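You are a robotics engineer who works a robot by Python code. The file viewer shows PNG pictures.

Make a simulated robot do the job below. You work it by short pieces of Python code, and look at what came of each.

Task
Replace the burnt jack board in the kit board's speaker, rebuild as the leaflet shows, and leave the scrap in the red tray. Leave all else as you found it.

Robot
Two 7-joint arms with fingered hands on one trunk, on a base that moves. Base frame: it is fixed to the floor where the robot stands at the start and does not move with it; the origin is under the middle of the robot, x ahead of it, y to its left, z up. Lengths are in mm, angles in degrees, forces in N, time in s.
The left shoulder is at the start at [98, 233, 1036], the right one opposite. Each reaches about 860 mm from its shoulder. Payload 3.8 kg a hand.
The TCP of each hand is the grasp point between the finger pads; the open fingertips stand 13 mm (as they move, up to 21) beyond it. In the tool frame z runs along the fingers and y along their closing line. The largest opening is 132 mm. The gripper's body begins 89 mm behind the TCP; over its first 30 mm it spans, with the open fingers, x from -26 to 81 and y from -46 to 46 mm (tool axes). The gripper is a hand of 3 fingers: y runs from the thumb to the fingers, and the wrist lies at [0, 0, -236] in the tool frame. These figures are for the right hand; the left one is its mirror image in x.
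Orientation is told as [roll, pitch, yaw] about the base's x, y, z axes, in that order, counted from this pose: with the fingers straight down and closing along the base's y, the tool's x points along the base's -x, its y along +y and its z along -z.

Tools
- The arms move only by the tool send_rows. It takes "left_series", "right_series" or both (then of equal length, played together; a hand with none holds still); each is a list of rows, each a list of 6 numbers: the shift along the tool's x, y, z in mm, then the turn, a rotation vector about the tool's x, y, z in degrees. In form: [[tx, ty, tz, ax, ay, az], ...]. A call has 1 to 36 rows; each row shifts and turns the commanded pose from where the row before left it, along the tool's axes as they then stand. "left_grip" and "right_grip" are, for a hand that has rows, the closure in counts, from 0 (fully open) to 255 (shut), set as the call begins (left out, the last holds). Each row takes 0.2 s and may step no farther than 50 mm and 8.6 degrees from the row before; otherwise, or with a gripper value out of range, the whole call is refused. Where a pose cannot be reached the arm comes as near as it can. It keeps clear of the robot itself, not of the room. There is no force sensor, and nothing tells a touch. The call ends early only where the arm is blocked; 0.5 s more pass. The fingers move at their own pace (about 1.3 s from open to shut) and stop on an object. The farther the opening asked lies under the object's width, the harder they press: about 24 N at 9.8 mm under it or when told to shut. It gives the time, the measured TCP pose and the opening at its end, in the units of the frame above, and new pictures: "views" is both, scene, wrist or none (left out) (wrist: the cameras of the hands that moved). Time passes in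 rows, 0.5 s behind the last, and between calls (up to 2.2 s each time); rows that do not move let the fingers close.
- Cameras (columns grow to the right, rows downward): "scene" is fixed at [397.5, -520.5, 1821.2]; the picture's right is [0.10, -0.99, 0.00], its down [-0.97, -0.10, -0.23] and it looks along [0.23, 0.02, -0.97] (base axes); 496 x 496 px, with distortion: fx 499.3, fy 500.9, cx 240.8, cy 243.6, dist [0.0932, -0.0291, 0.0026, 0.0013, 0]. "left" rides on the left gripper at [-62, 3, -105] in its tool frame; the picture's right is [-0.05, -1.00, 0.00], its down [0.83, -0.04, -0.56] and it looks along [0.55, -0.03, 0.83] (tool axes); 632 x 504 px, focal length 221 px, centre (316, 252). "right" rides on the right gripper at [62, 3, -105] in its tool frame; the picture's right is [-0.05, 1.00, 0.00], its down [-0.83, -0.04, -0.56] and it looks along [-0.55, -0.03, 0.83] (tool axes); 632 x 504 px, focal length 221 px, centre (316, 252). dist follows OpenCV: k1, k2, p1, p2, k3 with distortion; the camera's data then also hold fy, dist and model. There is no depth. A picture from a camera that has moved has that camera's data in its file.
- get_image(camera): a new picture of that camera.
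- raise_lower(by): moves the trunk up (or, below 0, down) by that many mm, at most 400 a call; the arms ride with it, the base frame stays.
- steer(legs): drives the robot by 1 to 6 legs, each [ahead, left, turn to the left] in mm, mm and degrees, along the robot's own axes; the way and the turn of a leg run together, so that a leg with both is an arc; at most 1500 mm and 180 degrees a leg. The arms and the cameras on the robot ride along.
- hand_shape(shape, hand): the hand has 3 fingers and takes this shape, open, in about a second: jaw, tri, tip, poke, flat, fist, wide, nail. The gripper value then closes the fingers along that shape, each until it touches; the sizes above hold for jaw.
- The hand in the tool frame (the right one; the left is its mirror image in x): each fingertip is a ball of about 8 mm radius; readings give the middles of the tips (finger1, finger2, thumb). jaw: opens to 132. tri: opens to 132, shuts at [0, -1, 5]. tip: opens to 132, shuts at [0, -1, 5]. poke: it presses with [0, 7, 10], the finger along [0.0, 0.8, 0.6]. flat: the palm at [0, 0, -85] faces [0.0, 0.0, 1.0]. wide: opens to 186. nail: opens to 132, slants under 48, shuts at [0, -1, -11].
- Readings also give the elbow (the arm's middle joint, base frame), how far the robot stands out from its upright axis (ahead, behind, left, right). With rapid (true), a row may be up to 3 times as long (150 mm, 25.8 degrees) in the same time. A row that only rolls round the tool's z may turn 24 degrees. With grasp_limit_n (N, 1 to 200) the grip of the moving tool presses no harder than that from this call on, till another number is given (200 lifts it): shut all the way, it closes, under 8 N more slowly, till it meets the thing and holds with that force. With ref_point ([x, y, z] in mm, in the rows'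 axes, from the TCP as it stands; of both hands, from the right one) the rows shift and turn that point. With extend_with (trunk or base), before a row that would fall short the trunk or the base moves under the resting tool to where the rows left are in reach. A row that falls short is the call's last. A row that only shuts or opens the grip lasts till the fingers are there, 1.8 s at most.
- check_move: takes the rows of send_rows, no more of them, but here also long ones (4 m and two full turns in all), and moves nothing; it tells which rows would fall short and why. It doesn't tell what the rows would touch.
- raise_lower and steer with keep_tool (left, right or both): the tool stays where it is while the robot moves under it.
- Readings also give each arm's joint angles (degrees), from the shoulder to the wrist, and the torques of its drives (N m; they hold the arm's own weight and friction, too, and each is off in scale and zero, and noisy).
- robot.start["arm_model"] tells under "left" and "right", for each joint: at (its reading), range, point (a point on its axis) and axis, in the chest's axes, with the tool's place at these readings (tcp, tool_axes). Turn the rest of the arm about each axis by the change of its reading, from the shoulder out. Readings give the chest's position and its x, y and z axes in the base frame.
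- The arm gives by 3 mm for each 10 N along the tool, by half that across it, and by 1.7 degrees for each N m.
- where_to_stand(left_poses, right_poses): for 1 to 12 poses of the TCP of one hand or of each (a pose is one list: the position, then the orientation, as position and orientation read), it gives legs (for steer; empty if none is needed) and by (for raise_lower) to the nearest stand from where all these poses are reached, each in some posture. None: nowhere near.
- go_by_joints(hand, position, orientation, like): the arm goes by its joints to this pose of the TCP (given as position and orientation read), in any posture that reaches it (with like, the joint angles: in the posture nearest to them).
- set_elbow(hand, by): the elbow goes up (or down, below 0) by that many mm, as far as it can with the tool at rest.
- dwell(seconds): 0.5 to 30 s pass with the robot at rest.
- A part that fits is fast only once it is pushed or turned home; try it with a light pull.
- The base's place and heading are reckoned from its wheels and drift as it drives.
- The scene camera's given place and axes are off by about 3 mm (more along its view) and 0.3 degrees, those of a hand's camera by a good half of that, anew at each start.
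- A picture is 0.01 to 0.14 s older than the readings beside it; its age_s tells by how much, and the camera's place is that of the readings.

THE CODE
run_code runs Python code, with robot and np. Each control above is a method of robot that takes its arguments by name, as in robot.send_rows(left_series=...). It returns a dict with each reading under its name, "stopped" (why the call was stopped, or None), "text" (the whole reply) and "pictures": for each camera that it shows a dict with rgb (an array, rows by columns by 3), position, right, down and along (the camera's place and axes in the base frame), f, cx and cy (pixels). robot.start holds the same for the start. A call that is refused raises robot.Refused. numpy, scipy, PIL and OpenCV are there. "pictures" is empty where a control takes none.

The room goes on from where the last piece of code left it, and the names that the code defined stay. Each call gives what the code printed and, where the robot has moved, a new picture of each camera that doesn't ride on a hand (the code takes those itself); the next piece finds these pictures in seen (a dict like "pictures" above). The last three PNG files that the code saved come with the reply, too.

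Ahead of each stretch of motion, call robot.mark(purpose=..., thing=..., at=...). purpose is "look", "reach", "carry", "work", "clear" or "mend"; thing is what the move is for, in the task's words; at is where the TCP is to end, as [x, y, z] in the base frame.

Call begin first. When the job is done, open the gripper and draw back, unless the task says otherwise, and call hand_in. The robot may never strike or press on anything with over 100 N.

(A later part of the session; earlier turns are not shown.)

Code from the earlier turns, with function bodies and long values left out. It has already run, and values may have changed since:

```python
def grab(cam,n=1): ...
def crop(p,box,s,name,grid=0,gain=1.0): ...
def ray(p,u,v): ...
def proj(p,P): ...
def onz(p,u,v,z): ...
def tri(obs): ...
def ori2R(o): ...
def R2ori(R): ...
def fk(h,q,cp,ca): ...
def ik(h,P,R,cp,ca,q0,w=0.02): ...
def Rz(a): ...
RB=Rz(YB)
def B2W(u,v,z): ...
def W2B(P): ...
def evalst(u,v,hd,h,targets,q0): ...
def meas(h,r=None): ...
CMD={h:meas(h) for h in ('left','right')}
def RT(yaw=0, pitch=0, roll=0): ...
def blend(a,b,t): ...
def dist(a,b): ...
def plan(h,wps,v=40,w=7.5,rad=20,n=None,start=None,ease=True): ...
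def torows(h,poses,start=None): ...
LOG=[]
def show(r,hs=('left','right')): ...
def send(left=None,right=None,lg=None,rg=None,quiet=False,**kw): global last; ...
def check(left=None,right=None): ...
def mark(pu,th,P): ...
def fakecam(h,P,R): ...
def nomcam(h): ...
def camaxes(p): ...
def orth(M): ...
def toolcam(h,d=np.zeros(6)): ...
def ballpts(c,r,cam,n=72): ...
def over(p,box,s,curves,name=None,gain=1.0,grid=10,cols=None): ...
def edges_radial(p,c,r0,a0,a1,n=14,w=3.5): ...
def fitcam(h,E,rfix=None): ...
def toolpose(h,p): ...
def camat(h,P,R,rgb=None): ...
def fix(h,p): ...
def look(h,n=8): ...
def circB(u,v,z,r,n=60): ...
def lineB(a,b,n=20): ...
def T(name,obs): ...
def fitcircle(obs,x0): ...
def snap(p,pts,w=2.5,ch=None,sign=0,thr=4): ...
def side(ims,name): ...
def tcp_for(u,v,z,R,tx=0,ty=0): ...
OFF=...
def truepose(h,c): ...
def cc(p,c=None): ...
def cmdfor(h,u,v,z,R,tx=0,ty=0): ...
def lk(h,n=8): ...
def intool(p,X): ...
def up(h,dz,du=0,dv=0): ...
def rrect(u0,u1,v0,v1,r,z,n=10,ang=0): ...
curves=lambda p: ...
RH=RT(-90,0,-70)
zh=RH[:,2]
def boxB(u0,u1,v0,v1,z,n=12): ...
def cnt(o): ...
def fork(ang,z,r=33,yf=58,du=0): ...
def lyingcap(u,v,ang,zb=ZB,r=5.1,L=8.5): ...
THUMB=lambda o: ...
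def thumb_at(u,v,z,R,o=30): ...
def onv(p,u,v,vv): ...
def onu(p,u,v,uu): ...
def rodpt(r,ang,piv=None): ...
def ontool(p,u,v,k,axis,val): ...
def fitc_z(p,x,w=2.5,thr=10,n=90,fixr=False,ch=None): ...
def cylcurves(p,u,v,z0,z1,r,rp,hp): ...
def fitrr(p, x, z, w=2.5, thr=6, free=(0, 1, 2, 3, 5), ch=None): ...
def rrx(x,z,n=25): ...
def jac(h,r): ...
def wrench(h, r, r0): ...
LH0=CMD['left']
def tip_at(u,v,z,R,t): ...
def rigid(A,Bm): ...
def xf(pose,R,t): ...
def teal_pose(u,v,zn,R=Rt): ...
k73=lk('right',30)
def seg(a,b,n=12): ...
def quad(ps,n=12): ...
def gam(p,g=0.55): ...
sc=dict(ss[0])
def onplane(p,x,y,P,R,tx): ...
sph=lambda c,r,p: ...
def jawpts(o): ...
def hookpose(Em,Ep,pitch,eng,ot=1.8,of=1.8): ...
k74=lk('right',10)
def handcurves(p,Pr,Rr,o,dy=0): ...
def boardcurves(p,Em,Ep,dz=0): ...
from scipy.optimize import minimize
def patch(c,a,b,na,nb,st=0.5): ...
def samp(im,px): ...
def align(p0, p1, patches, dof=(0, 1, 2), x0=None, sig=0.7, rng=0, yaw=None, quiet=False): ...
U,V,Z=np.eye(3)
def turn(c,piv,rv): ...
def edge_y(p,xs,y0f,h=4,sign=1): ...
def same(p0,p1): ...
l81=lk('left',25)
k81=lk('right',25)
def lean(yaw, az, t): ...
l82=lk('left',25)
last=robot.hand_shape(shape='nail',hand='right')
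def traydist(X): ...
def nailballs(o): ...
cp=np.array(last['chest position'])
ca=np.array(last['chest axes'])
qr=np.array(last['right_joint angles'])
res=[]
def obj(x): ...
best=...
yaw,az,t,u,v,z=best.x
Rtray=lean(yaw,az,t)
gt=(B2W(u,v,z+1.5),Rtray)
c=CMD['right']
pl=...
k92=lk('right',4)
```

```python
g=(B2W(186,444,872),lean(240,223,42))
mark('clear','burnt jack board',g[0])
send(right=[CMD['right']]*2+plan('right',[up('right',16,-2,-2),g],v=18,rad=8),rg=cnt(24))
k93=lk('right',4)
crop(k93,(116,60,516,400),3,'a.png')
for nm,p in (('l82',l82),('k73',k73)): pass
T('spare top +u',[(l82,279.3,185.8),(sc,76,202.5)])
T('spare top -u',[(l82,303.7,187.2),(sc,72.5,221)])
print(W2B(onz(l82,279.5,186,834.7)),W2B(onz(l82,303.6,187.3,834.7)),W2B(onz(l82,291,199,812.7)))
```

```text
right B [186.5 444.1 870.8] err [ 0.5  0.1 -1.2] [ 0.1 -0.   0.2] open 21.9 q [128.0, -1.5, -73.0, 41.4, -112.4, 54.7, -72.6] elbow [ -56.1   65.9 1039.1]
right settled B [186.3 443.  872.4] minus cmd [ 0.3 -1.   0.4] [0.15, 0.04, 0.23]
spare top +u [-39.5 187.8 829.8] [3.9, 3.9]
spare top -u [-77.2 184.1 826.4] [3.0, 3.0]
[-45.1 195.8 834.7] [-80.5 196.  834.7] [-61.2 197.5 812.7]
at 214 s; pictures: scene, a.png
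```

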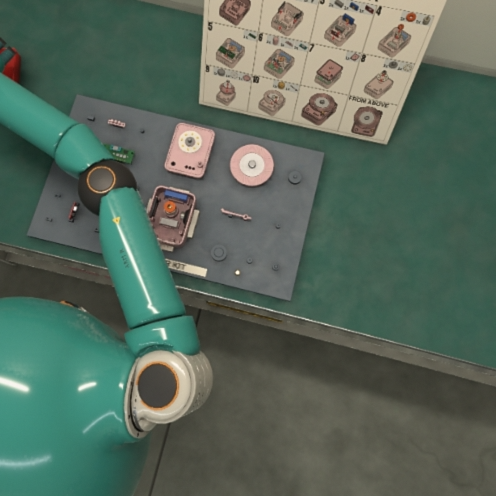

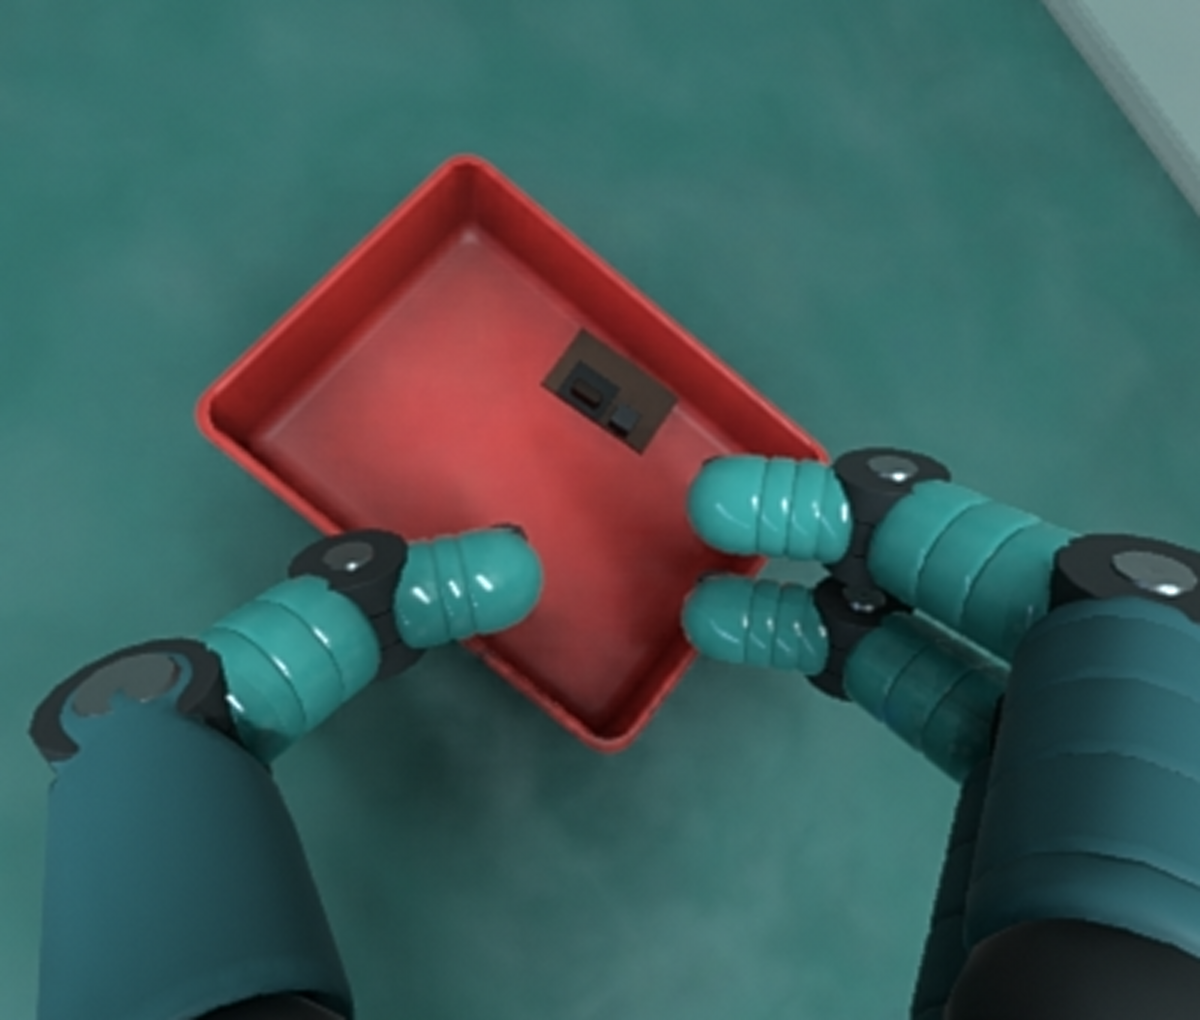

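```python
def endpose(c,az,zb,back=0.5,tilt=0,o=33.7):
    # c: middle of the board's top edge; az: board azimuth of the way from the thumb's end to the finger's end
    d=jawpts(o); t,f=d['T'],d['F2']; dl=np.degrees(np.arctan2(12,f[1]-t[1]))
    R=RB@Rz(az+90)@RB.T@RT(180+dl,-tilt)
    e=(f-t)/np.linalg.norm(f-t); m=((t+8.6*e)+(f-8*e))/2
    bk=np.array([np.cos(np.radians(az+90)),np.sin(np.radians(az+90))])
    return (B2W(c[0]+back*bk[0],c[1]+back*bk[1],zb)-R@m-RB@OFF['right'][0],R)
gs=endpose((-62.6,196),0,833.7)
print(W2B(gs[0]),{k:W2B(gs[0]+gs[1]@v).round(1).tolist() for k,v in jawpts(33.7).items() if len(k)<3})
hov=(gs[0]+[0,0,20],gs[1])
mark('reach','spare jack board',hov[0])
last=robot.hand_shape(shape='jaw',hand='right')
c=CMD['right']
pl=plan('right',[(B2W(105,290,895),blend(c,hov,0.5)[1]),(B2W(-40,200,885),hov[1]),hov],v=38,w=7,rad=45)
check(right=pl)
for P,R in pl: print(W2B(P),W2B(P+R@[81,0,-100]),W2B(P+R@[0,-60,-40]))
```

```text
[-63.6 202.3 838.4] {'T': [-88.8, 196.3, 834.6], 'F2': [-36.6, 196.3, 833.7], 'F1': [-42.2, 219.7, 833.7], 'Tk': [-96.3, 194.5, 855.1], 'Tn': [-92.0, 195.5, 824.1]}
12 every row is in reach
right fingertips at the last pose, as now bent (base frame): [[726.0, -115.0, 852.0], [727.0, -139.0, 852.0], [580.0, -140.0, 854.0]]
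[177.  426.9 874.6] [ 155.7  441.7 1000.6] [108.5 439.7 893.2]
[160.6 395.8 879.2] [ 142.1  417.8 1004.6] [ 92.  404.9 899.4]
[144.3 364.7 883.8] [ 127.9  393.9 1008.1] [ 75.8 370.2 905.7]
[127.9 333.6 888.5] [ 113.2  370.2 1011. ] [ 59.9 335.7 912.3]
[109.1 303.8 892.2] [  95.4  347.9 1012.3] [ 41.9 302.7 918.2]
[ 84.2 278.7 893.1] [  70.9  330.2 1010.3] [ 18.2 274.4 921.7]
[ 54.9 258.9 891.5] [  41.3  317.6 1005.2] [ -9.7 251.8 922.7]
[ 24.8 240.2 889.5] [ 10.3 305.8 999.3] [-38.1 230.6 923.3]
[ -5.2 221.6 887.3] [-21.3 293.6 992.8] [-66.2 209.8 924. ]
[-35.9 205.1 881.4] [-53.9 282.5 982.7] [-94.9 191.7 920.7]
[-56.6 201.6 866.3] [-75.2 280.4 966.3] [-114.9  187.8  906.3]
[-63.6 202.3 858.4] [-82.3 281.1 958.4] [-122.   188.4  898.4]
at 215 s; pictures: scene
```

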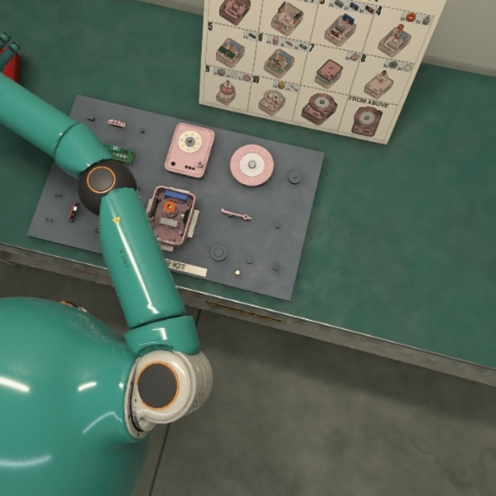

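```python
send(right=pl,rg=cnt(44),grasp_limit_n=20)
k94=lk('right',16); l94=lk('left',16)
print(last['right_fingertips'])
side([crop(gam(k94,.8),(256,150,376,250),9,None,10),crop(gam(l94,.8),(265,150,325,215),13,None,5)],'a.png')
```

```text
right B [-63.6 201.3 858. ] err [ 0.  -0.9 -0.4] [-0.1 -0.   0.1] open 43.3 q [126.3, 28.3, -71.2, 107.1, -82.0, 92.8, -86.0] elbow [  -3.6  -92.3 1074.8]
right settled B [-62.4 200.5 857.4] minus cmd [ 1.2 -1.8 -1. ] [0.04, -0.16, -0.01]
left settled B [-93.4 389.1 944.7] minus cmd [ 1.6 -0.9 -0.3] [-0.0, 0.02, -0.1]
[[12.5, 29.2, 4.4], [-12.3, 29.5, 5.2], [0.1, -31.1, 4.1]]
at 218 s; pictures: scene, a.png
```

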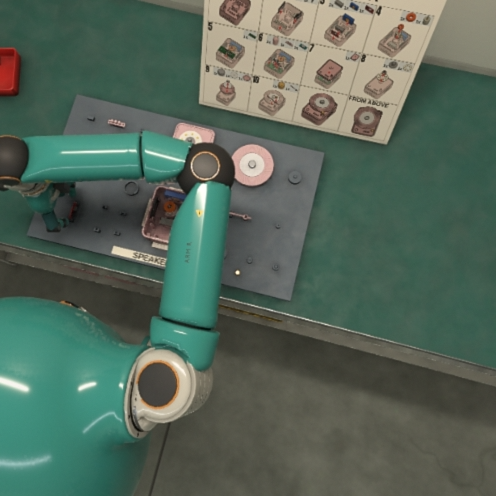

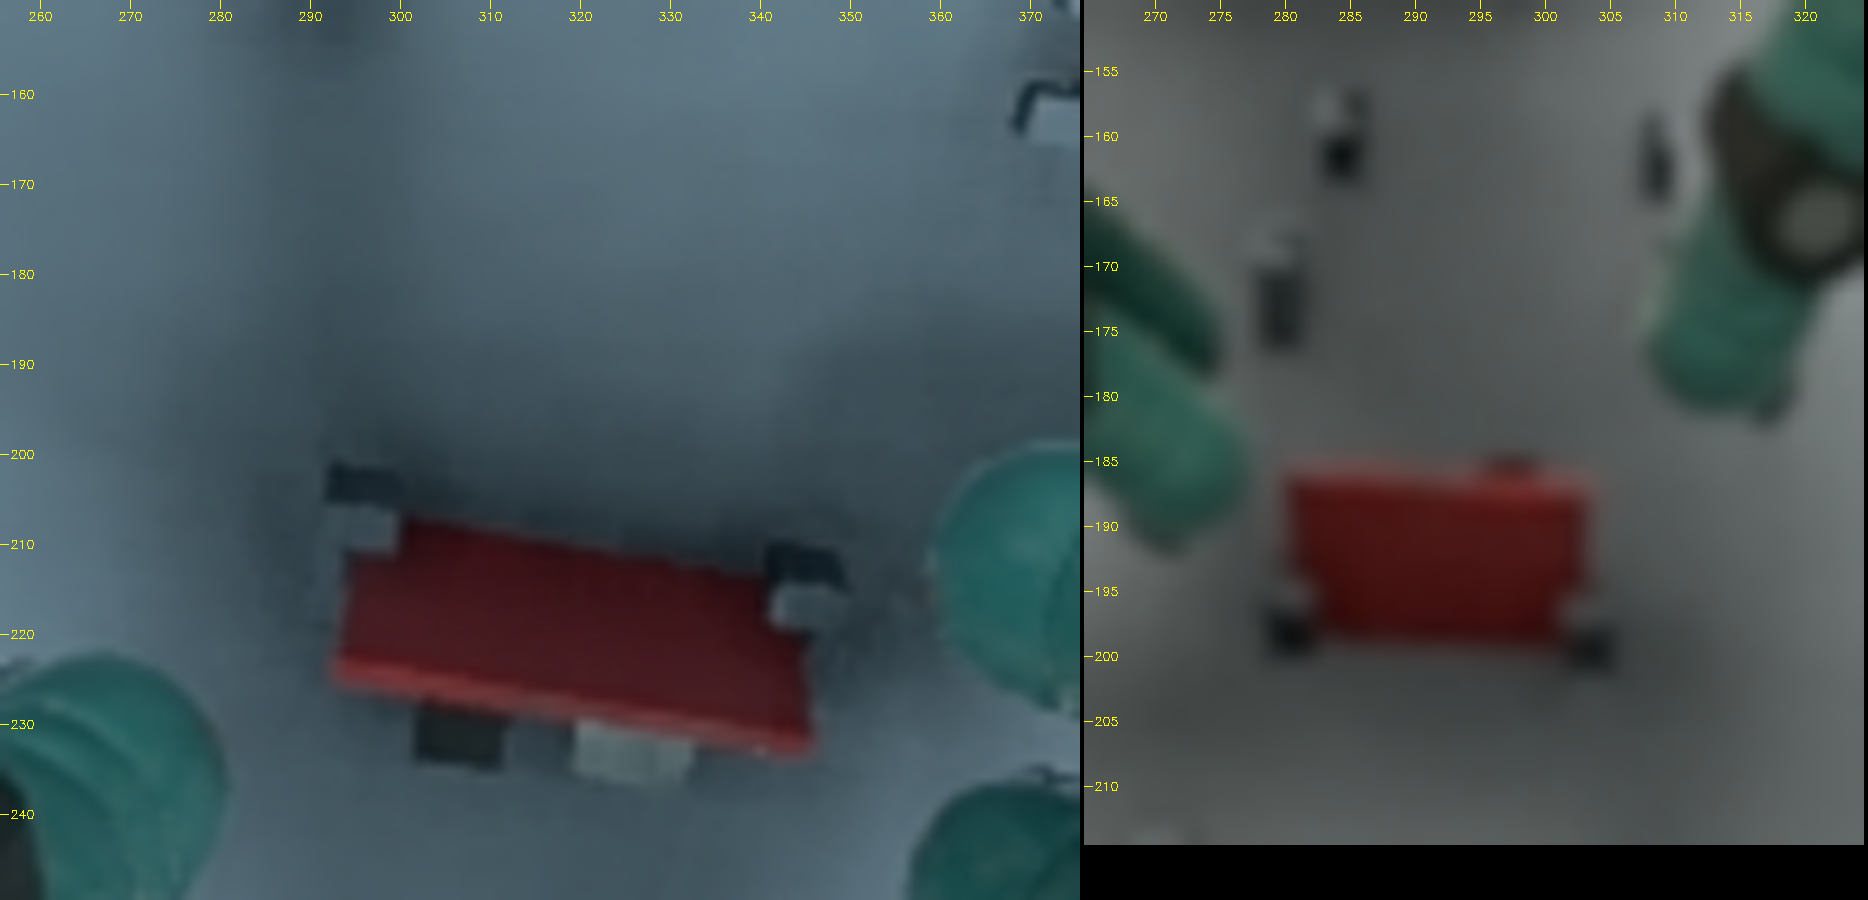

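```python
def edge_x(p,ys,x0f,h=3,sign=1,ch=None):
    g=p['rgb'].astype(float); g=g.mean(2) if ch is None else g@np.array(ch,float); out=[]
    for y in ys:
        x0=int(round(x0f(y))); c=g[y,x0-h:x0+h+1]; d=np.clip(np.diff(c)*sign,0,None)**2
        out.append((np.arange(x0-h,x0+h)+0.5)@d/d.sum())
    return np.array(out)
for z in (833,834.7,836):
    a,b=W2B(onz(k94,292.4,223.5,z)),W2B(onz(k94,346,232.7,z)); print(z,a,b,np.linalg.norm(a-b))
print('bottom',W2B(onz(k94,300.5,206.7,812.7)),W2B(onz(k94,340.5,213.5,812.7)))
print('post base',W2B(onz(k94,292.3,201,812.7)),W2B(onz(k94,348.5,210.7,812.7)))
for z in (818,819,820): print('post top',W2B(onz(k94,291.7,205.3,z)),W2B(onz(k94,349.3,215.3,z)),W2B(onz(k94,299.5,211,z)))
T('top -u',[(k94,292.4,223.5),(l94,303.3,187)]); T('top +u',[(k94,346,232.7),(l94,280,186)])
for z in (833.2,): print('jack',W2B(onz(k94,301.7,233.5,z)),W2B(onz(k94,311,235,z)),W2B(onz(k94,319.3,235.7,831.8)),W2B(onz(k94,332,237,831.8)))
side([crop(gam(k94,.7),(285,195,355,245),16,None,5)],'a.png')
```

```text
833 [-80.5 196.1 833. ] [-43.7 195.8 833. ] 36.77444139273491
834.7 [-80.4 197.  834.7] [-44.1 196.7 834.7] 36.30197155828814
836 [-80.4 197.6 836. ] [-44.5 197.4 836. ] 35.94067109665234
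bottom [-76.8 200.4 812.7] [-46.7 200.5 812.7]
post base [-83.2 203.6 812.7] [-41.4 203.7 812.7]
post top [-83.  202.5 818. ] [-41.2 202.5 818. ] [-77.  199.2 818. ]
post top [-83.  202.9 819. ] [-41.4 202.9 819. ] [-77.1 199.7 819. ]
post top [-83.  203.3 820. ] [-41.7 203.3 820. ] [-77.1 200.1 820. ]
top -u [-80.3 198.1 836.8] [0.1, 0.1]
top +u [-45.4 197.7 836.4] [0.8, 0.8]
jack [-73.3 189.9 833.2] [-66.9 189.9 833.2] [-61.  189.6 831.8] [-52.1 190.2 831.8]
at 218 s; pictures: a.png
```

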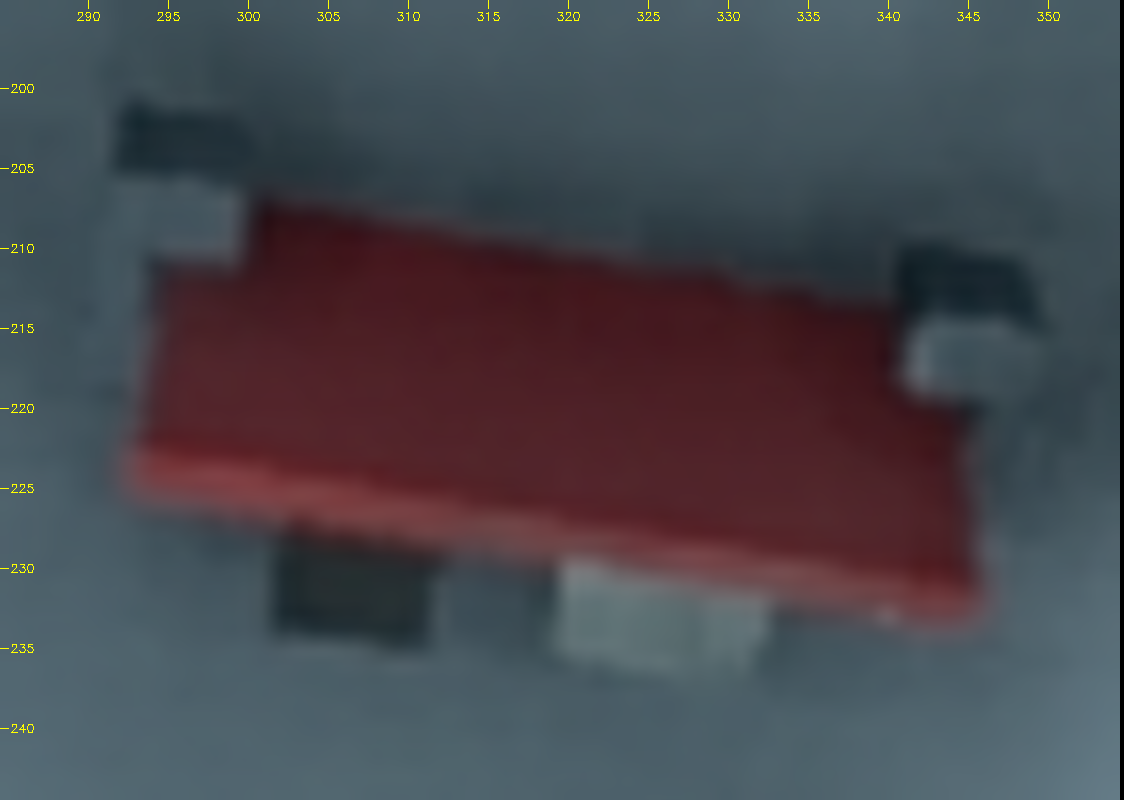

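```python
gs=endpose((-62.3,197.2),-0.4,834.0,back=0.6,o=34.2)
mark('reach','spare jack board',gs[0])
send(right=plan('right',[gs],v=7))
k95=lk('right',16); l95=lk('left',16)
print(last['right_fingertips'])
side([crop(gam(k95,.7),(256,195,386,275),8,None,10),crop(gam(l95,.8),(260,160,325,215),11,None,5)],'a.png')
```

```text
right B [-62.6 203.  837.6] err [ 0.6 -0.6 -1.1] [ 0.  -0.2  0.2] open 43.3 q [124.6, 27.6, -72.8, 107.2, -84.3, 91.5, -85.4] elbow [  -1.2  -91.4 1065. ]
right settled B [-62.1 202.4 837.6] minus cmd [ 1.1 -1.1 -1.1] [0.01, 0.05, 0.17]
left settled B [-93.4 389.1 944.6] minus cmd [ 1.6 -0.9 -0.4] [-0.0, 0.02, -0.1]
[[12.5, 29.9, 4.7], [-12.3, 29.5, 5.2], [0.1, -31.1, 4.1]]
at 219 s; pictures: scene, a.png
```

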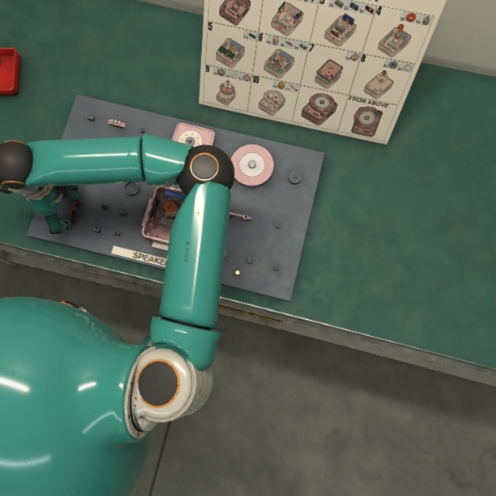

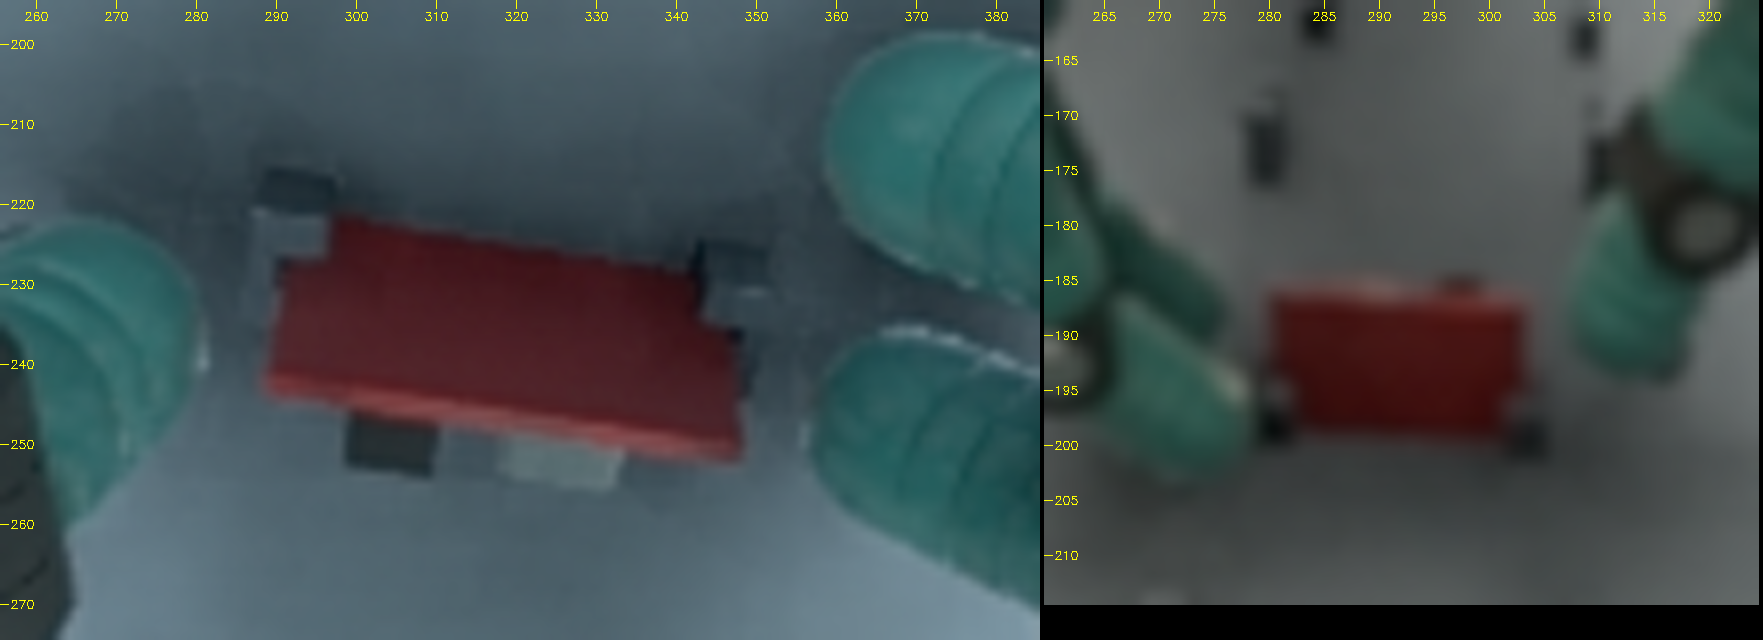

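```python
Pr,Rr=truepose('right',CMD['right'])
for z in (833,834.5,836,837):
    a,b=onz(k95,288.7,242.3,z),onz(k95,348.2,251,z); print(z,W2B(a),W2B(b),round(np.linalg.norm(a-b),2),Rr.T@(a-Pr),Rr.T@(b-Pr))
T('top -u',[(k94,292.4,223.5),(k95,288.7,242.3)]); T('top +u',[(k94,346,232.7),(k95,348.2,251)])
T('post base',[(k94,292.3,201),(k95,288.7,215.3)]); T('post in',[(k94,299.5,211),(k95,296.2,226.8)]); T('bottom',[(k94,300.5,206.7),(k95,297.7,221)])
align(k94,k95,[patch((-62,199,824),U,Z,24,14,1),patch((-62,196,835),U,V,20,8,1)],dof=(0,1))
for nm,(a,b) in {'burnt k91':((293.3,202.3),(300.3,263))}.items(): pass
print('balls',W2B(Pr+Rr@[0,-31.1,4.1]),W2B(Pr+Rr@[-12,29.5,4.9]))
a=over(gam(k95,.7),(246,195,396,275),7,handcurves(k95,Pr,Rr,43.7,-0.3),None,1.0,10)
b=over(gam(l95,.8),(260,165,325,210),12,handcurves(l95,Pr,Rr,43.7,-0.3)+[proj(l95,seg((-80.3,197.3,835.3),(-44.3,197.1,835.3)))],None,1.0,5)
side([a,b],'a.png')
```

```text
833 [-80.4 194.9 833. ] [-43.9 194.9 833. ] 36.52 [ -4.9 -18.5   5.2] [-13.   17.1   5.3]
834.5 [-80.3 195.8 834.5] [-44.3 195.8 834.5] 36.03 [ -4.  -18.3   3.7] [-12.   16.9   3.8]
836 [-80.3 196.7 836. ] [-44.8 196.8 836. ] 35.55 [ -3.1 -18.    2.2] [-11.   16.7   2.3]
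837 [-80.3 197.4 837. ] [-45.  197.4 837. ] 35.22 [ -2.5 -17.8   1.2] [-10.3  16.5   1.3]
top -u [-80.1 201.6 843.9] [0.1, 0.1]
top +u [-45.8 199.5 840.3] [0.2, 0.2]
post base [-82.8 208.  824. ] [0.1, 0.1]
post in [-77.2 205.3 831.8] [0.1, 0.1]
bottom [-76.9 204.1 821.8] [0.0, 0.0]
shift [0.14, -0.91] ncc [0.95, 0.98]
balls [-93.8 196.9 834.1] [-32.  198.6 833.4]
at 219 s; pictures: a.png
```

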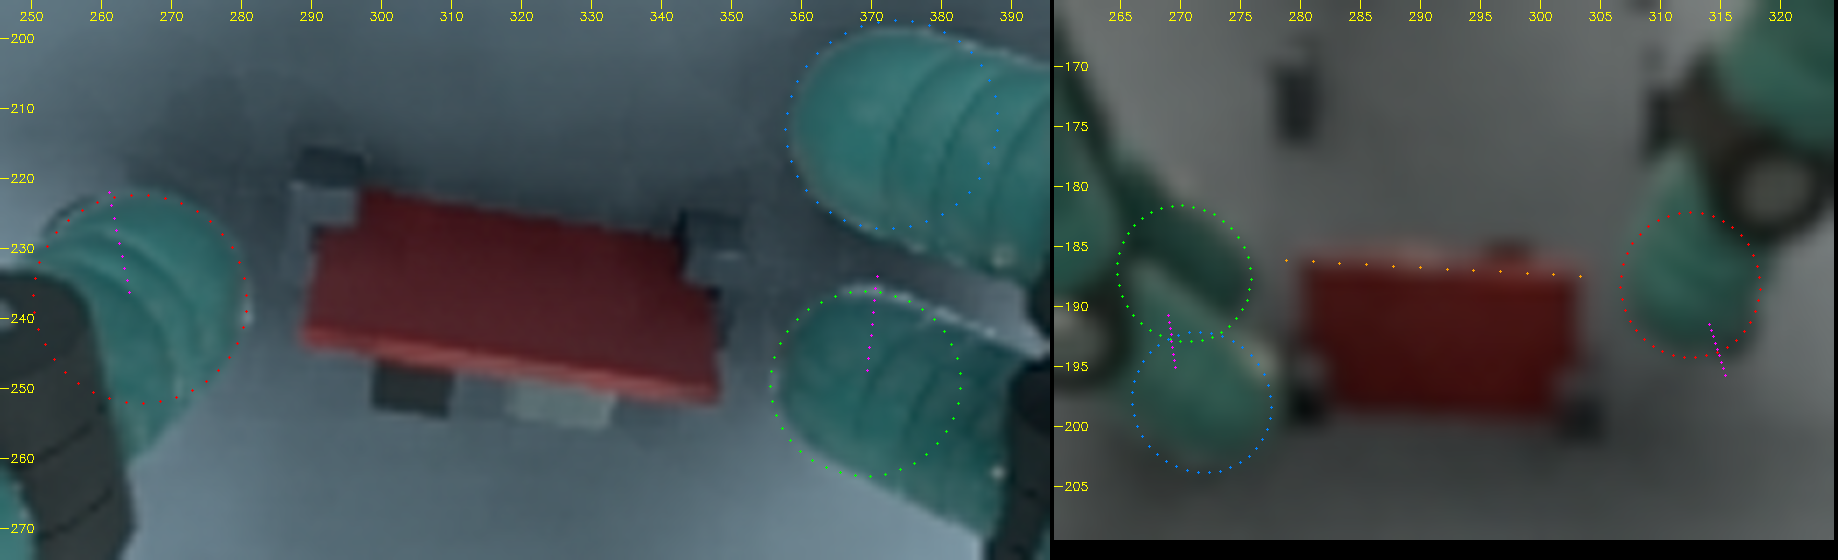

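```python
g=up('right',-0.4,0,-1.1)
mark('reach','spare jack board',g[0])
send(right=[g,g],quiet=True)
send(right=[g]*4,rg=cnt(26),grasp_limit_n=5); print(last['right_fingertips'])
k96=lk('right',8); A_sp=CMD['right']
mark('carry','spare jack board',up('right',14)[0])
send(right=plan('right',[up('right',4)],n=3))
k97=lk('right',8); print(last['right_fingertips'])
side([crop(gam(k96,.7),(256,195,386,275),7,None,10),crop(gam(k97,.7),(256,195,386,275),7,None,10)],'a.png')
```

```text
right B [-62.3 201.7 837.8] err [ 0.9 -0.8 -0.5] [ 0.  -0.2  0.2] open 30.8 q [124.5, 27.7, -72.8, 107.3, -84.3, 91.5, -85.4] elbow [   0.2  -90.8 1065.3]
[[11.6, 18.7, 4.3], [-11.7, 24.4, 4.9], [-0.1, -23.3, 3.8]]
right settled B [-62.  202.3 837.9] minus cmd [ 1.3 -0.2 -0.4] [0.11, -0.06, 0.23]
right B [-61.2 201.1 841.9] err [ 2.  -1.4 -0.4] [ 0.  -0.2  0.2] open 30.8 q [124.8, 27.9, -72.5, 107.4, -83.9, 91.7, -85.4] elbow [  -1.5  -89.5 1067.2]
right settled B [-61.9 201.2 842.7] minus cmd [ 1.4 -1.3  0.4] [0.03, -0.09, 0.16]
[[11.6, 18.7, 4.3], [-11.7, 24.4, 4.9], [-0.1, -23.3, 3.8]]
at 222 s; pictures: scene, a.png
```

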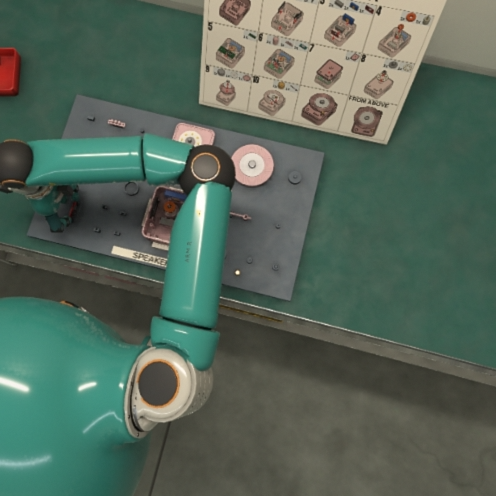

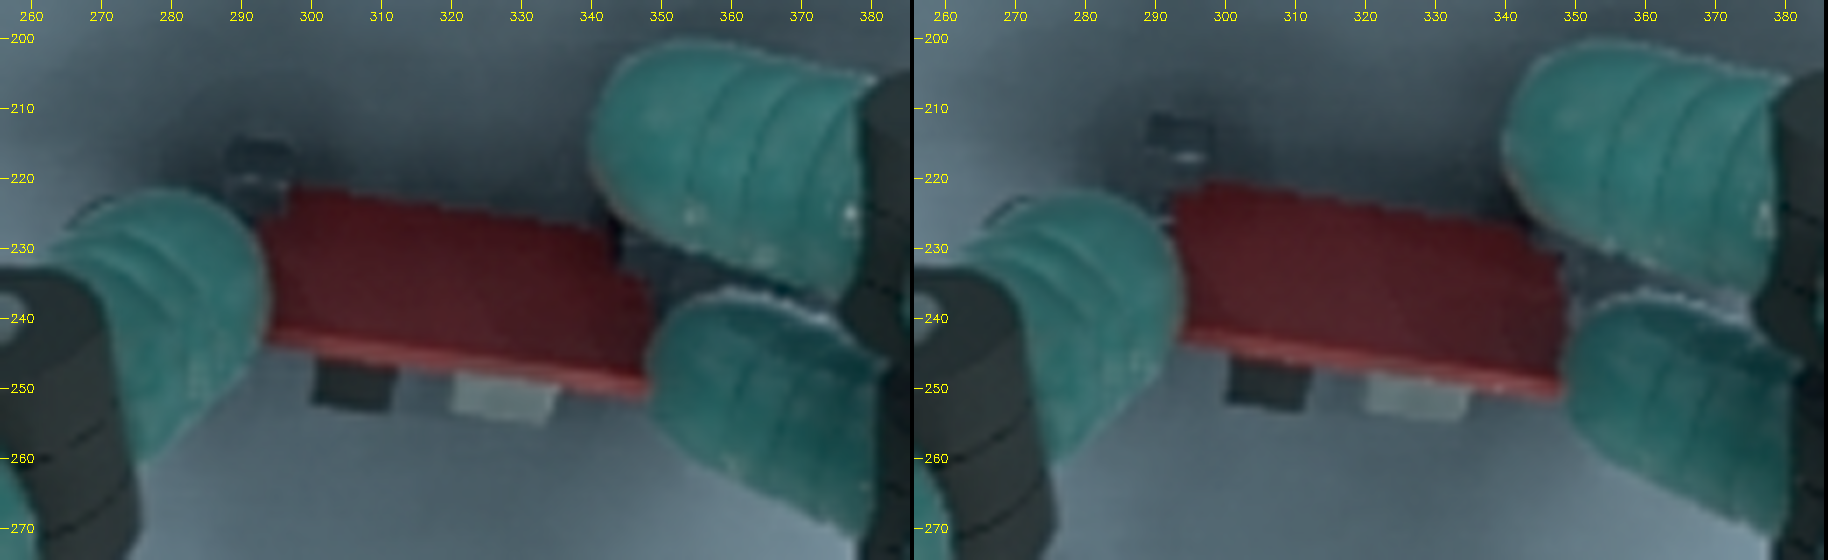

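```python
send(right=plan('right',[up('right',14)],v=5))
k98=lk('right',6)
sp=[patch((-62,198.5,830),U,Z,11,13.5,0.7),patch((-62,192,836),U,V,12,4)]
x=align(k97,same(k97,k98),sp,dof=(0,1)); print(last['right_fingertips'])
gi=endpose((-71,-2.8),-90.7,879,back=0.6,tilt=6,o=31)
c=CMD['right']
pr=plan('right',[(B2W(-63,185,885),blend(c,gi,0.1)[1]),(B2W(-63,30,890),blend(c,gi,0.92)[1]),gi],v=18,w=6,rad=25)
wl=[(B2W(-35,200,905),RH),(LH0[0]-zh*60 if isinstance(LH0,tuple) else LH0-zh*60,RH)]
LHp=(LH0[0] if isinstance(LH0,tuple) else LH0)
pL=[CMD['left']]*9+plan('left',wl,v=36,rad=50)
print(len(pr),len(pL),W2B(gi[0]),W2B(LHp)); check(left=pL,right=pr)
for i in range(0,max(len(pr),len(pL)),2):
    a=pr[min(i,len(pr)-1)]; b=pL[min(i,len(pL)-1)]
    print(i,W2B(a[0]),W2B(a[0]+a[1]@[81,0,-100]),W2B(a[0]+a[1]@[0,-55,-45]),'| L',W2B(b[0]),W2B(b[0]+b[1]@[-62,3,-105]))
crop(gam(k98,.7),(256,195,386,275),7,'a.png',10)
```

```text
right B [-62.2 201.4 855.1] err [ 1.1 -1.  -1.2] [ 0.  -0.2  0.2] open 30.2 q [126.0, 28.2, -71.3, 107.0, -82.4, 92.8, -85.5] elbow [  -1.2  -92.2 1073.4]
right settled B [-61.4 201.7 856.1] minus cmd [ 1.8 -0.7 -0.2] [0.03, -0.09, 0.21]
shift [-0.32, -0.27] ncc [0.86, 0.95]
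[[11.4, 19.9, 4.5], [-11.7, 24.4, 4.9], [-0.1, -23.3, 3.8]]
17 20 [-63.8  -1.8 883. ] [-25.3  28.8 834.8]
20 every row is in reach
left fingertips at the last pose, as now bent (base frame): [[741.0, -272.0, 866.0], [743.0, -264.0, 843.0], [606.0, -247.0, 855.0]]
right fingertips at the last pose, as now bent (base frame): [[639.0, -354.0, 877.0], [615.0, -360.0, 879.0], [623.0, -311.0, 879.0]]
0 [-63.2 197.3 864.7] [-77.2 277.3 964.5] [-117.2  187.7  909.9] | L [-95. 390. 945.] [ -92.   467.5 1039.2]
2 [-63.  174.3 883.9] [-59.9 256.4 983. ] [-117.3  175.9  929.7] | L [-95. 390. 945.] [ -92.   467.5 1039.2]
4 [-63.  149.2 886.2] [-41.8 229.8 984.2] [-115.3  162.4  932.4] | L [-95. 390. 945.] [ -92.   467.5 1039.2]
6 [-63.  123.9 887. ] [-24.4 199.3 983.9] [-110.8  148.1  933.6] | L [-95. 390. 945.] [ -92.   467.5 1039.2]
8 [-63.   98.7 887.8] [ -8.5 165.4 983.4] [-104.2  132.7  934.6] | L [-95. 390. 945.] [ -92.   467.5 1039.2]
10 [-63.   73.4 888.6] [  5.3 128.3 982.8] [-95.7 115.7 935.4] | L [-79.4 340.5 934.6] [ -76.4  418.  1028.8]
12 [-63.   48.  889.3] [ 16.3  88.5 982.2] [-85.7  96.6 936. ] | L [-59.2 276.6 921.1] [ -56.2  354.1 1015.3]
14 [-63.4  16.6 887. ] [ 23.6  41.2 978.7] [-75.3  69.2 933.3] | L [-40.4 212.7 906.3] [ -37.4  290.1 1000.5]
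16 [-63.8  -1.8 883. ] [ 25.   16.7 974.2] [-71.7  51.6 929.2] | L [-30.7 149.3 883. ] [-27.7 226.8 977.2]
18 [-63.8  -1.8 883. ] [ 25.   16.7 974.2] [-71.7  51.6 929.2] | L [-26.1  94.6 859.3] [-23.1 172.1 953.5]
at 223 s; pictures: scene, a.png
```

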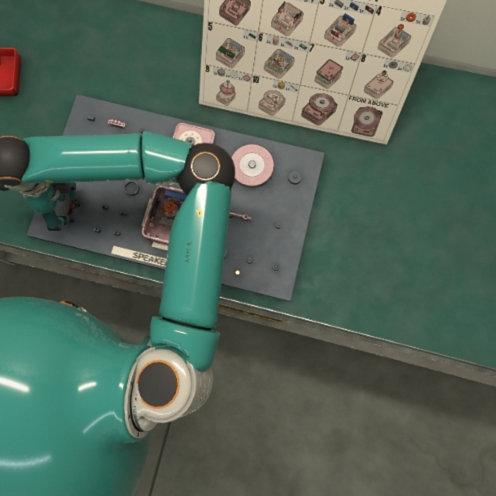

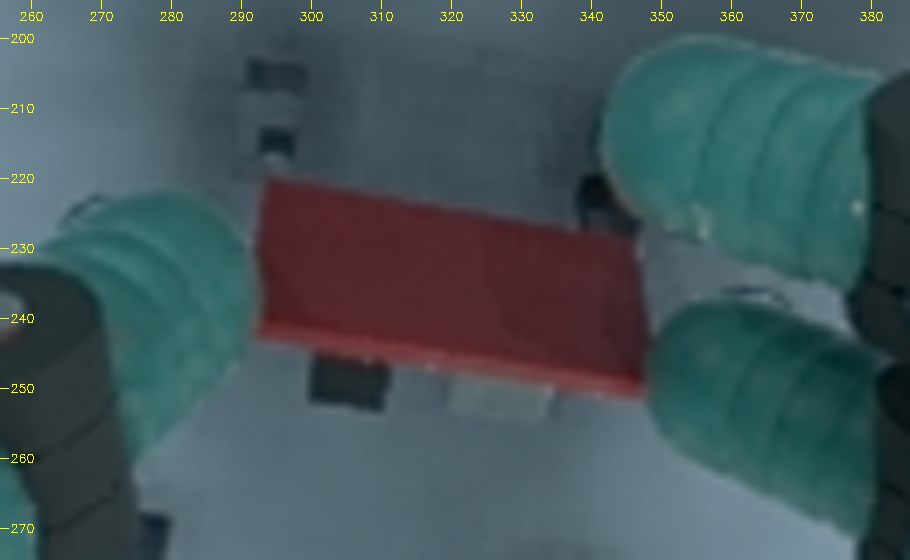

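```python
mark('carry','spare jack board',gi[0])
send(left=pL,right=pr,lg=cnt(125))
k99=lk('right',12); l99=lk('left',12); print(last['right_fingertips'])
side([crop(gam(k99,.7),(246,165,396,275),6,None,10),crop(l99,(230,90,440,260),4,None,10)],'a.png')
```

```text
left B [-25.6  84.7 856.8] err [-0.3 -0.5  1.5] [-0.1  0.  -0.1] open 122.9 q [66.8, 61.3, -40.1, 128.8, -81.0, 36.4, -120.7] elbow [-141.7  577.3  883.7]
right B [-61.7  -2.9 882.3] err [ 2.1 -1.1 -0.7] [-0.2 -0.1  0.2] open 30.3 q [124.5, 68.3, -71.5, 129.6, -67.3, 90.1, -12.7] elbow [ -61.2 -298.1 1108.8]
right settled B [-63.5  -2.9 883.5] minus cmd [ 0.4 -1.1  0.5] [-0.16, -0.09, -0.05]
left settled B [-25.3  85.6 855.7] minus cmd [-0.   0.4  0.4] [-0.04, -0.02, -0.23]
[[11.4, 19.9, 4.5], [-11.7, 24.4, 4.9], [-0.1, -23.3, 3.8]]
at 228 s; pictures: scene, a.png
```

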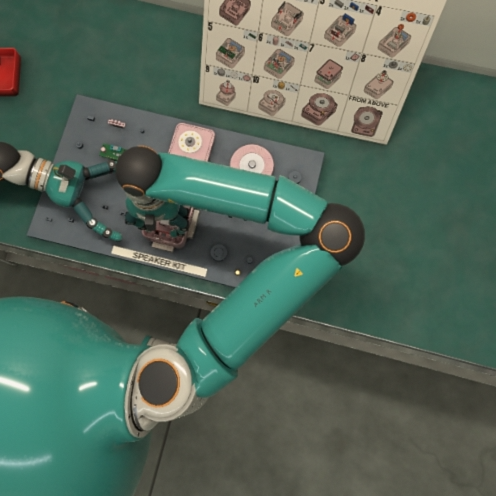

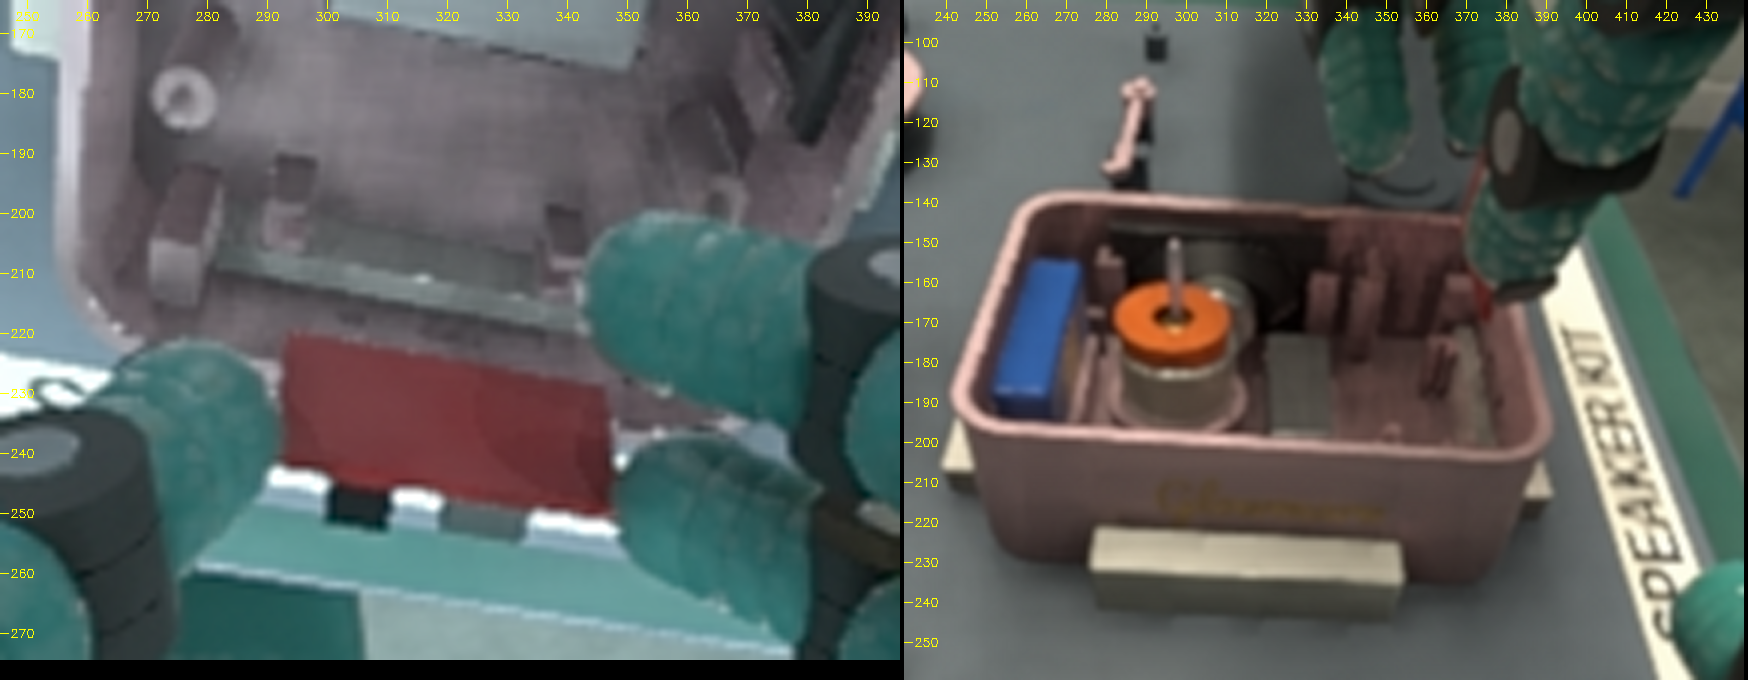

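```python
LHold=(LHp+zh*1.5+[0,0,-0.7],RH)
g=up('right',-22.5,-0.3,0)
mark('carry','spare jack board',g[0])
pL=plan('left',[(LHp,RH)],v=14); send(left=pL,right=plan('right',[g],n=len(pL)))
send(left=[(LHp,RH)]*2+[LHold]*2,lg=255,grasp_limit_n=200)
k100=lk('right',25); l100=lk('left',25); print(last['right_fingertips'],last['left_fingertips'])
side([crop(gam(k100,.7),(266,185,376,265),9,None,5),crop(gam(l100,.8),(355,160,425,255),10,None,5)],'a.png')
```

```text
left B [-25.3  31.1 836. ] err [0.  2.3 1.2] [-0.  -0.2  0. ] open 122.9 q [71.3, 51.8, -47.6, 125.1, -95.4, 35.3, -111.2] elbow [-112.8  533.3  862.2]
right B [-64.1  -2.4 861. ] err [ 0.  -0.6  0.5] [-0.2 -0.1  0.2] open 30.3 q [121.8, 67.8, -72.7, 130.8, -70.8, 88.3, -12.2] elbow [ -59.4 -302.1 1097. ]
left B [-25.1  31.1 836. ] err [0.2 3.6 2.5] [ 0.4 -0.2  0.2] open 102.3 q [71.4, 51.6, -47.7, 124.9, -95.6, 35.4, -110.9] elbow [-114.4  532.3  860.1]
right settled B [-64.3  -1.7 862.2] minus cmd [-0.2  0.1  1.6] [-0.19, -0.1, 0.01]
left settled B [-25.4  30.5 834. ] minus cmd [-0.1  3.1  0.5] [0.27, -0.23, 0.19]
[[11.4, 19.9, 4.5], [-11.7, 24.4, 4.9], [-0.1, -23.3, 3.8]] [[-12.0, 58.1, 5.9], [12.2, 57.2, 5.3], [0.4, -63.6, 4.6]]
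at 232 s; pictures: scene, a.png
```

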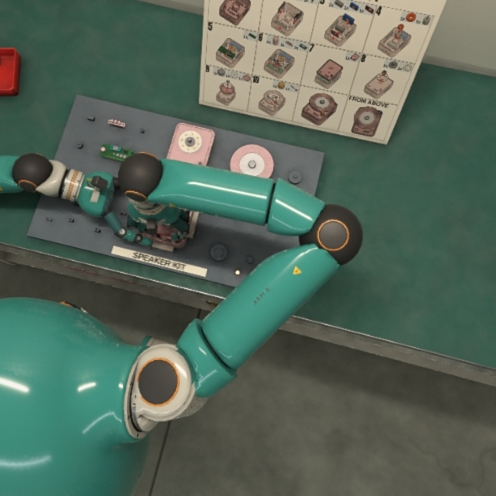

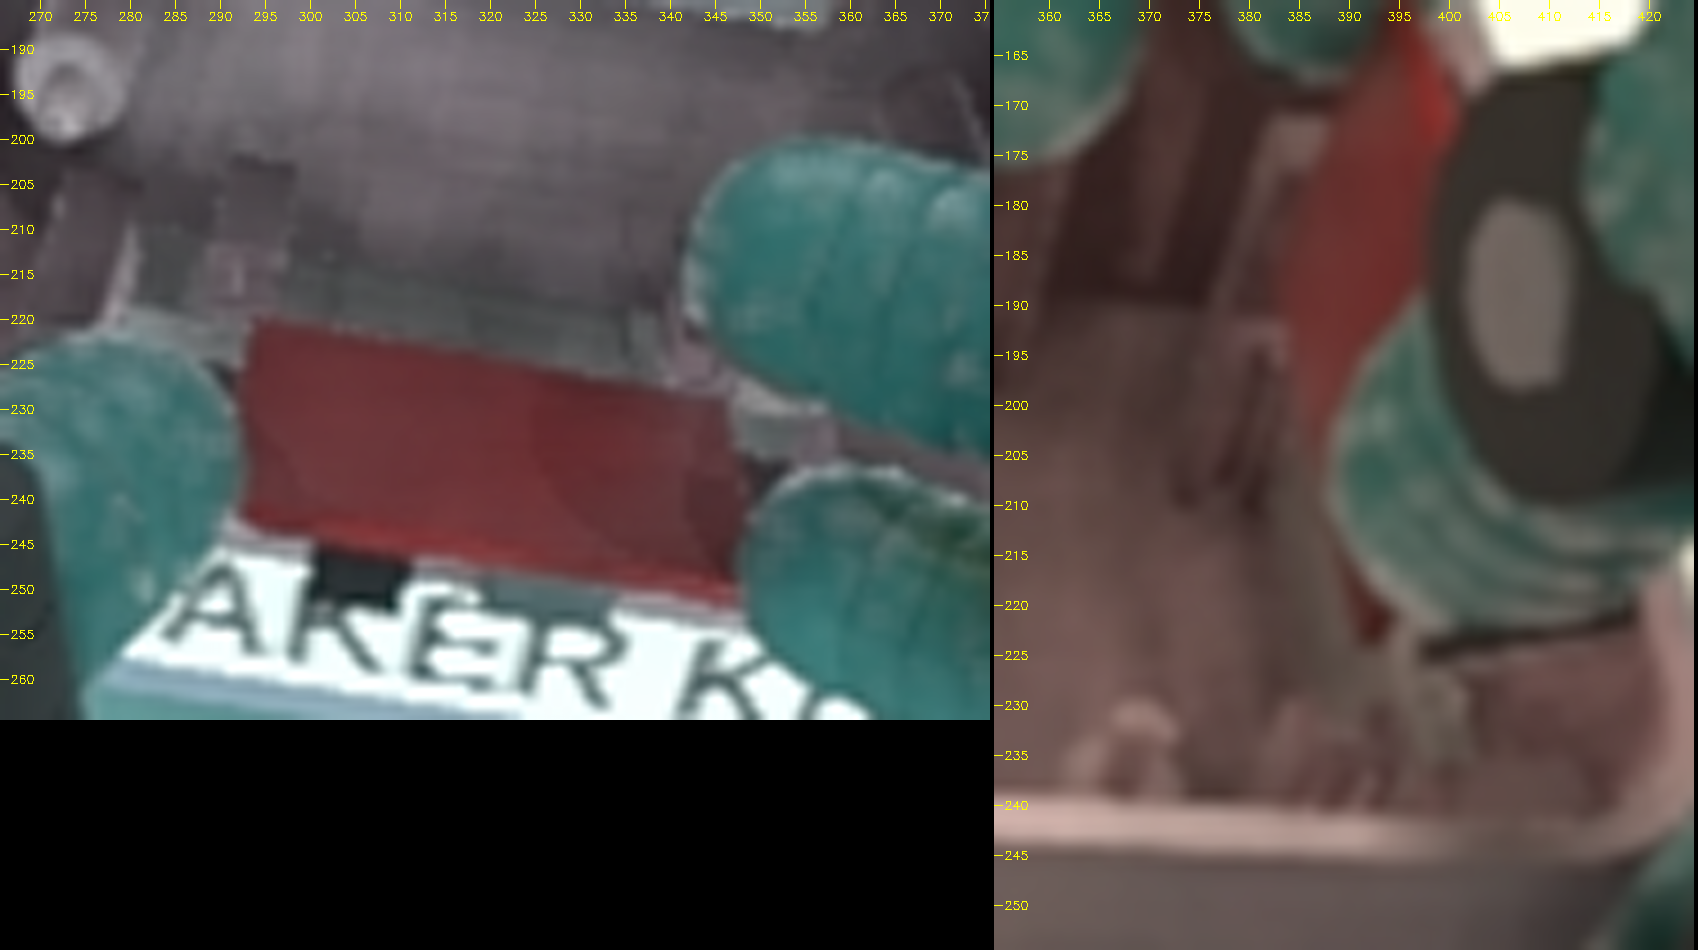

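```python
def shifted(p,t):
    q=dict(p); q['position']=p['position']-RB@np.array(t,float); return q
def stretch(p,box,lo=1,hi=85,g=0.8):
    q=dict(p); c=p['rgb'][box[1]:box[3],box[0]:box[2]].astype(float); a,b=np.percentile(c,[lo,hi]); q['rgb']=255*np.clip((p['rgb']-a)/(b-a),0,1)**g; return q
shL=[patch((-10.5,0.4,847),U,V,13,13,1),patch((-55,38.5,849.3),U,V,12,4,1),patch((24,33,849.3),U,V,8,8,1),patch((22,-40,849.3),U,V,9,8,1),patch((-37,12,830),U,V,9,5),patch((-45,-44,849.3),U,V,10,4,1)]
tl=align(l81,l100,shL,rng=3)
fixL=[patch((-27,50,824.5),U,V,34,6,1.5),patch((13,-130,822),U,V,10,30,1.5)]
align(l81,l100,fixL,dof=(0,1),x0=tl[:2])
shR=[patch((-10.5,0.4,847),U,V,13,13,1),patch((-53.9,27,838),U,V,5,5),patch((-43,12,830),U,V,5,5),patch((-43,-19,830),U,V,4,4),patch((-60,38.5,849.3),U,V,14,4,1)]
tr_=align(k74,k100,shR,rng=2); align(k74,k99,shR,rng=2); align(k74,k81,shR,rng=2)
print(wrench('left',last,LOG[-2][0]),wrench('left',LOG[-2][0],LOG[-3][0]))
bR=(280,195,356,240); bL=(370,165,410,245)
side([crop(stretch(k100,bR),bR,13,None,5),crop(stretch(l100,bL),bL,13,None,5)],'a.png')
```

```text
shift [-1.62, -2.31, 0.38] ncc [0.87, 0.49, 0.88, 0.75, 0.37, 0.12]
shift [-1.63, -2.97] ncc [0.99, 0.91]
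shift [-7.44, -0.25, -4.15] ncc [0.24, 0.05, 0.38, 0.67, 0.29]
shift [4.01, 2.65, -0.54] ncc [0.02, -0.2, -0.28, 0.06, 0.27]
shift [0.01, 0.44, 1.15] ncc [0.78, 0.47, 0.88, 0.94, 0.77]
[   2.   -15.1   -3.7  386.5  120.5 -379.1] [  -0.7  -31.7  -10.1 -657.2   39.   275. ]
at 232 s; pictures: a.png
```

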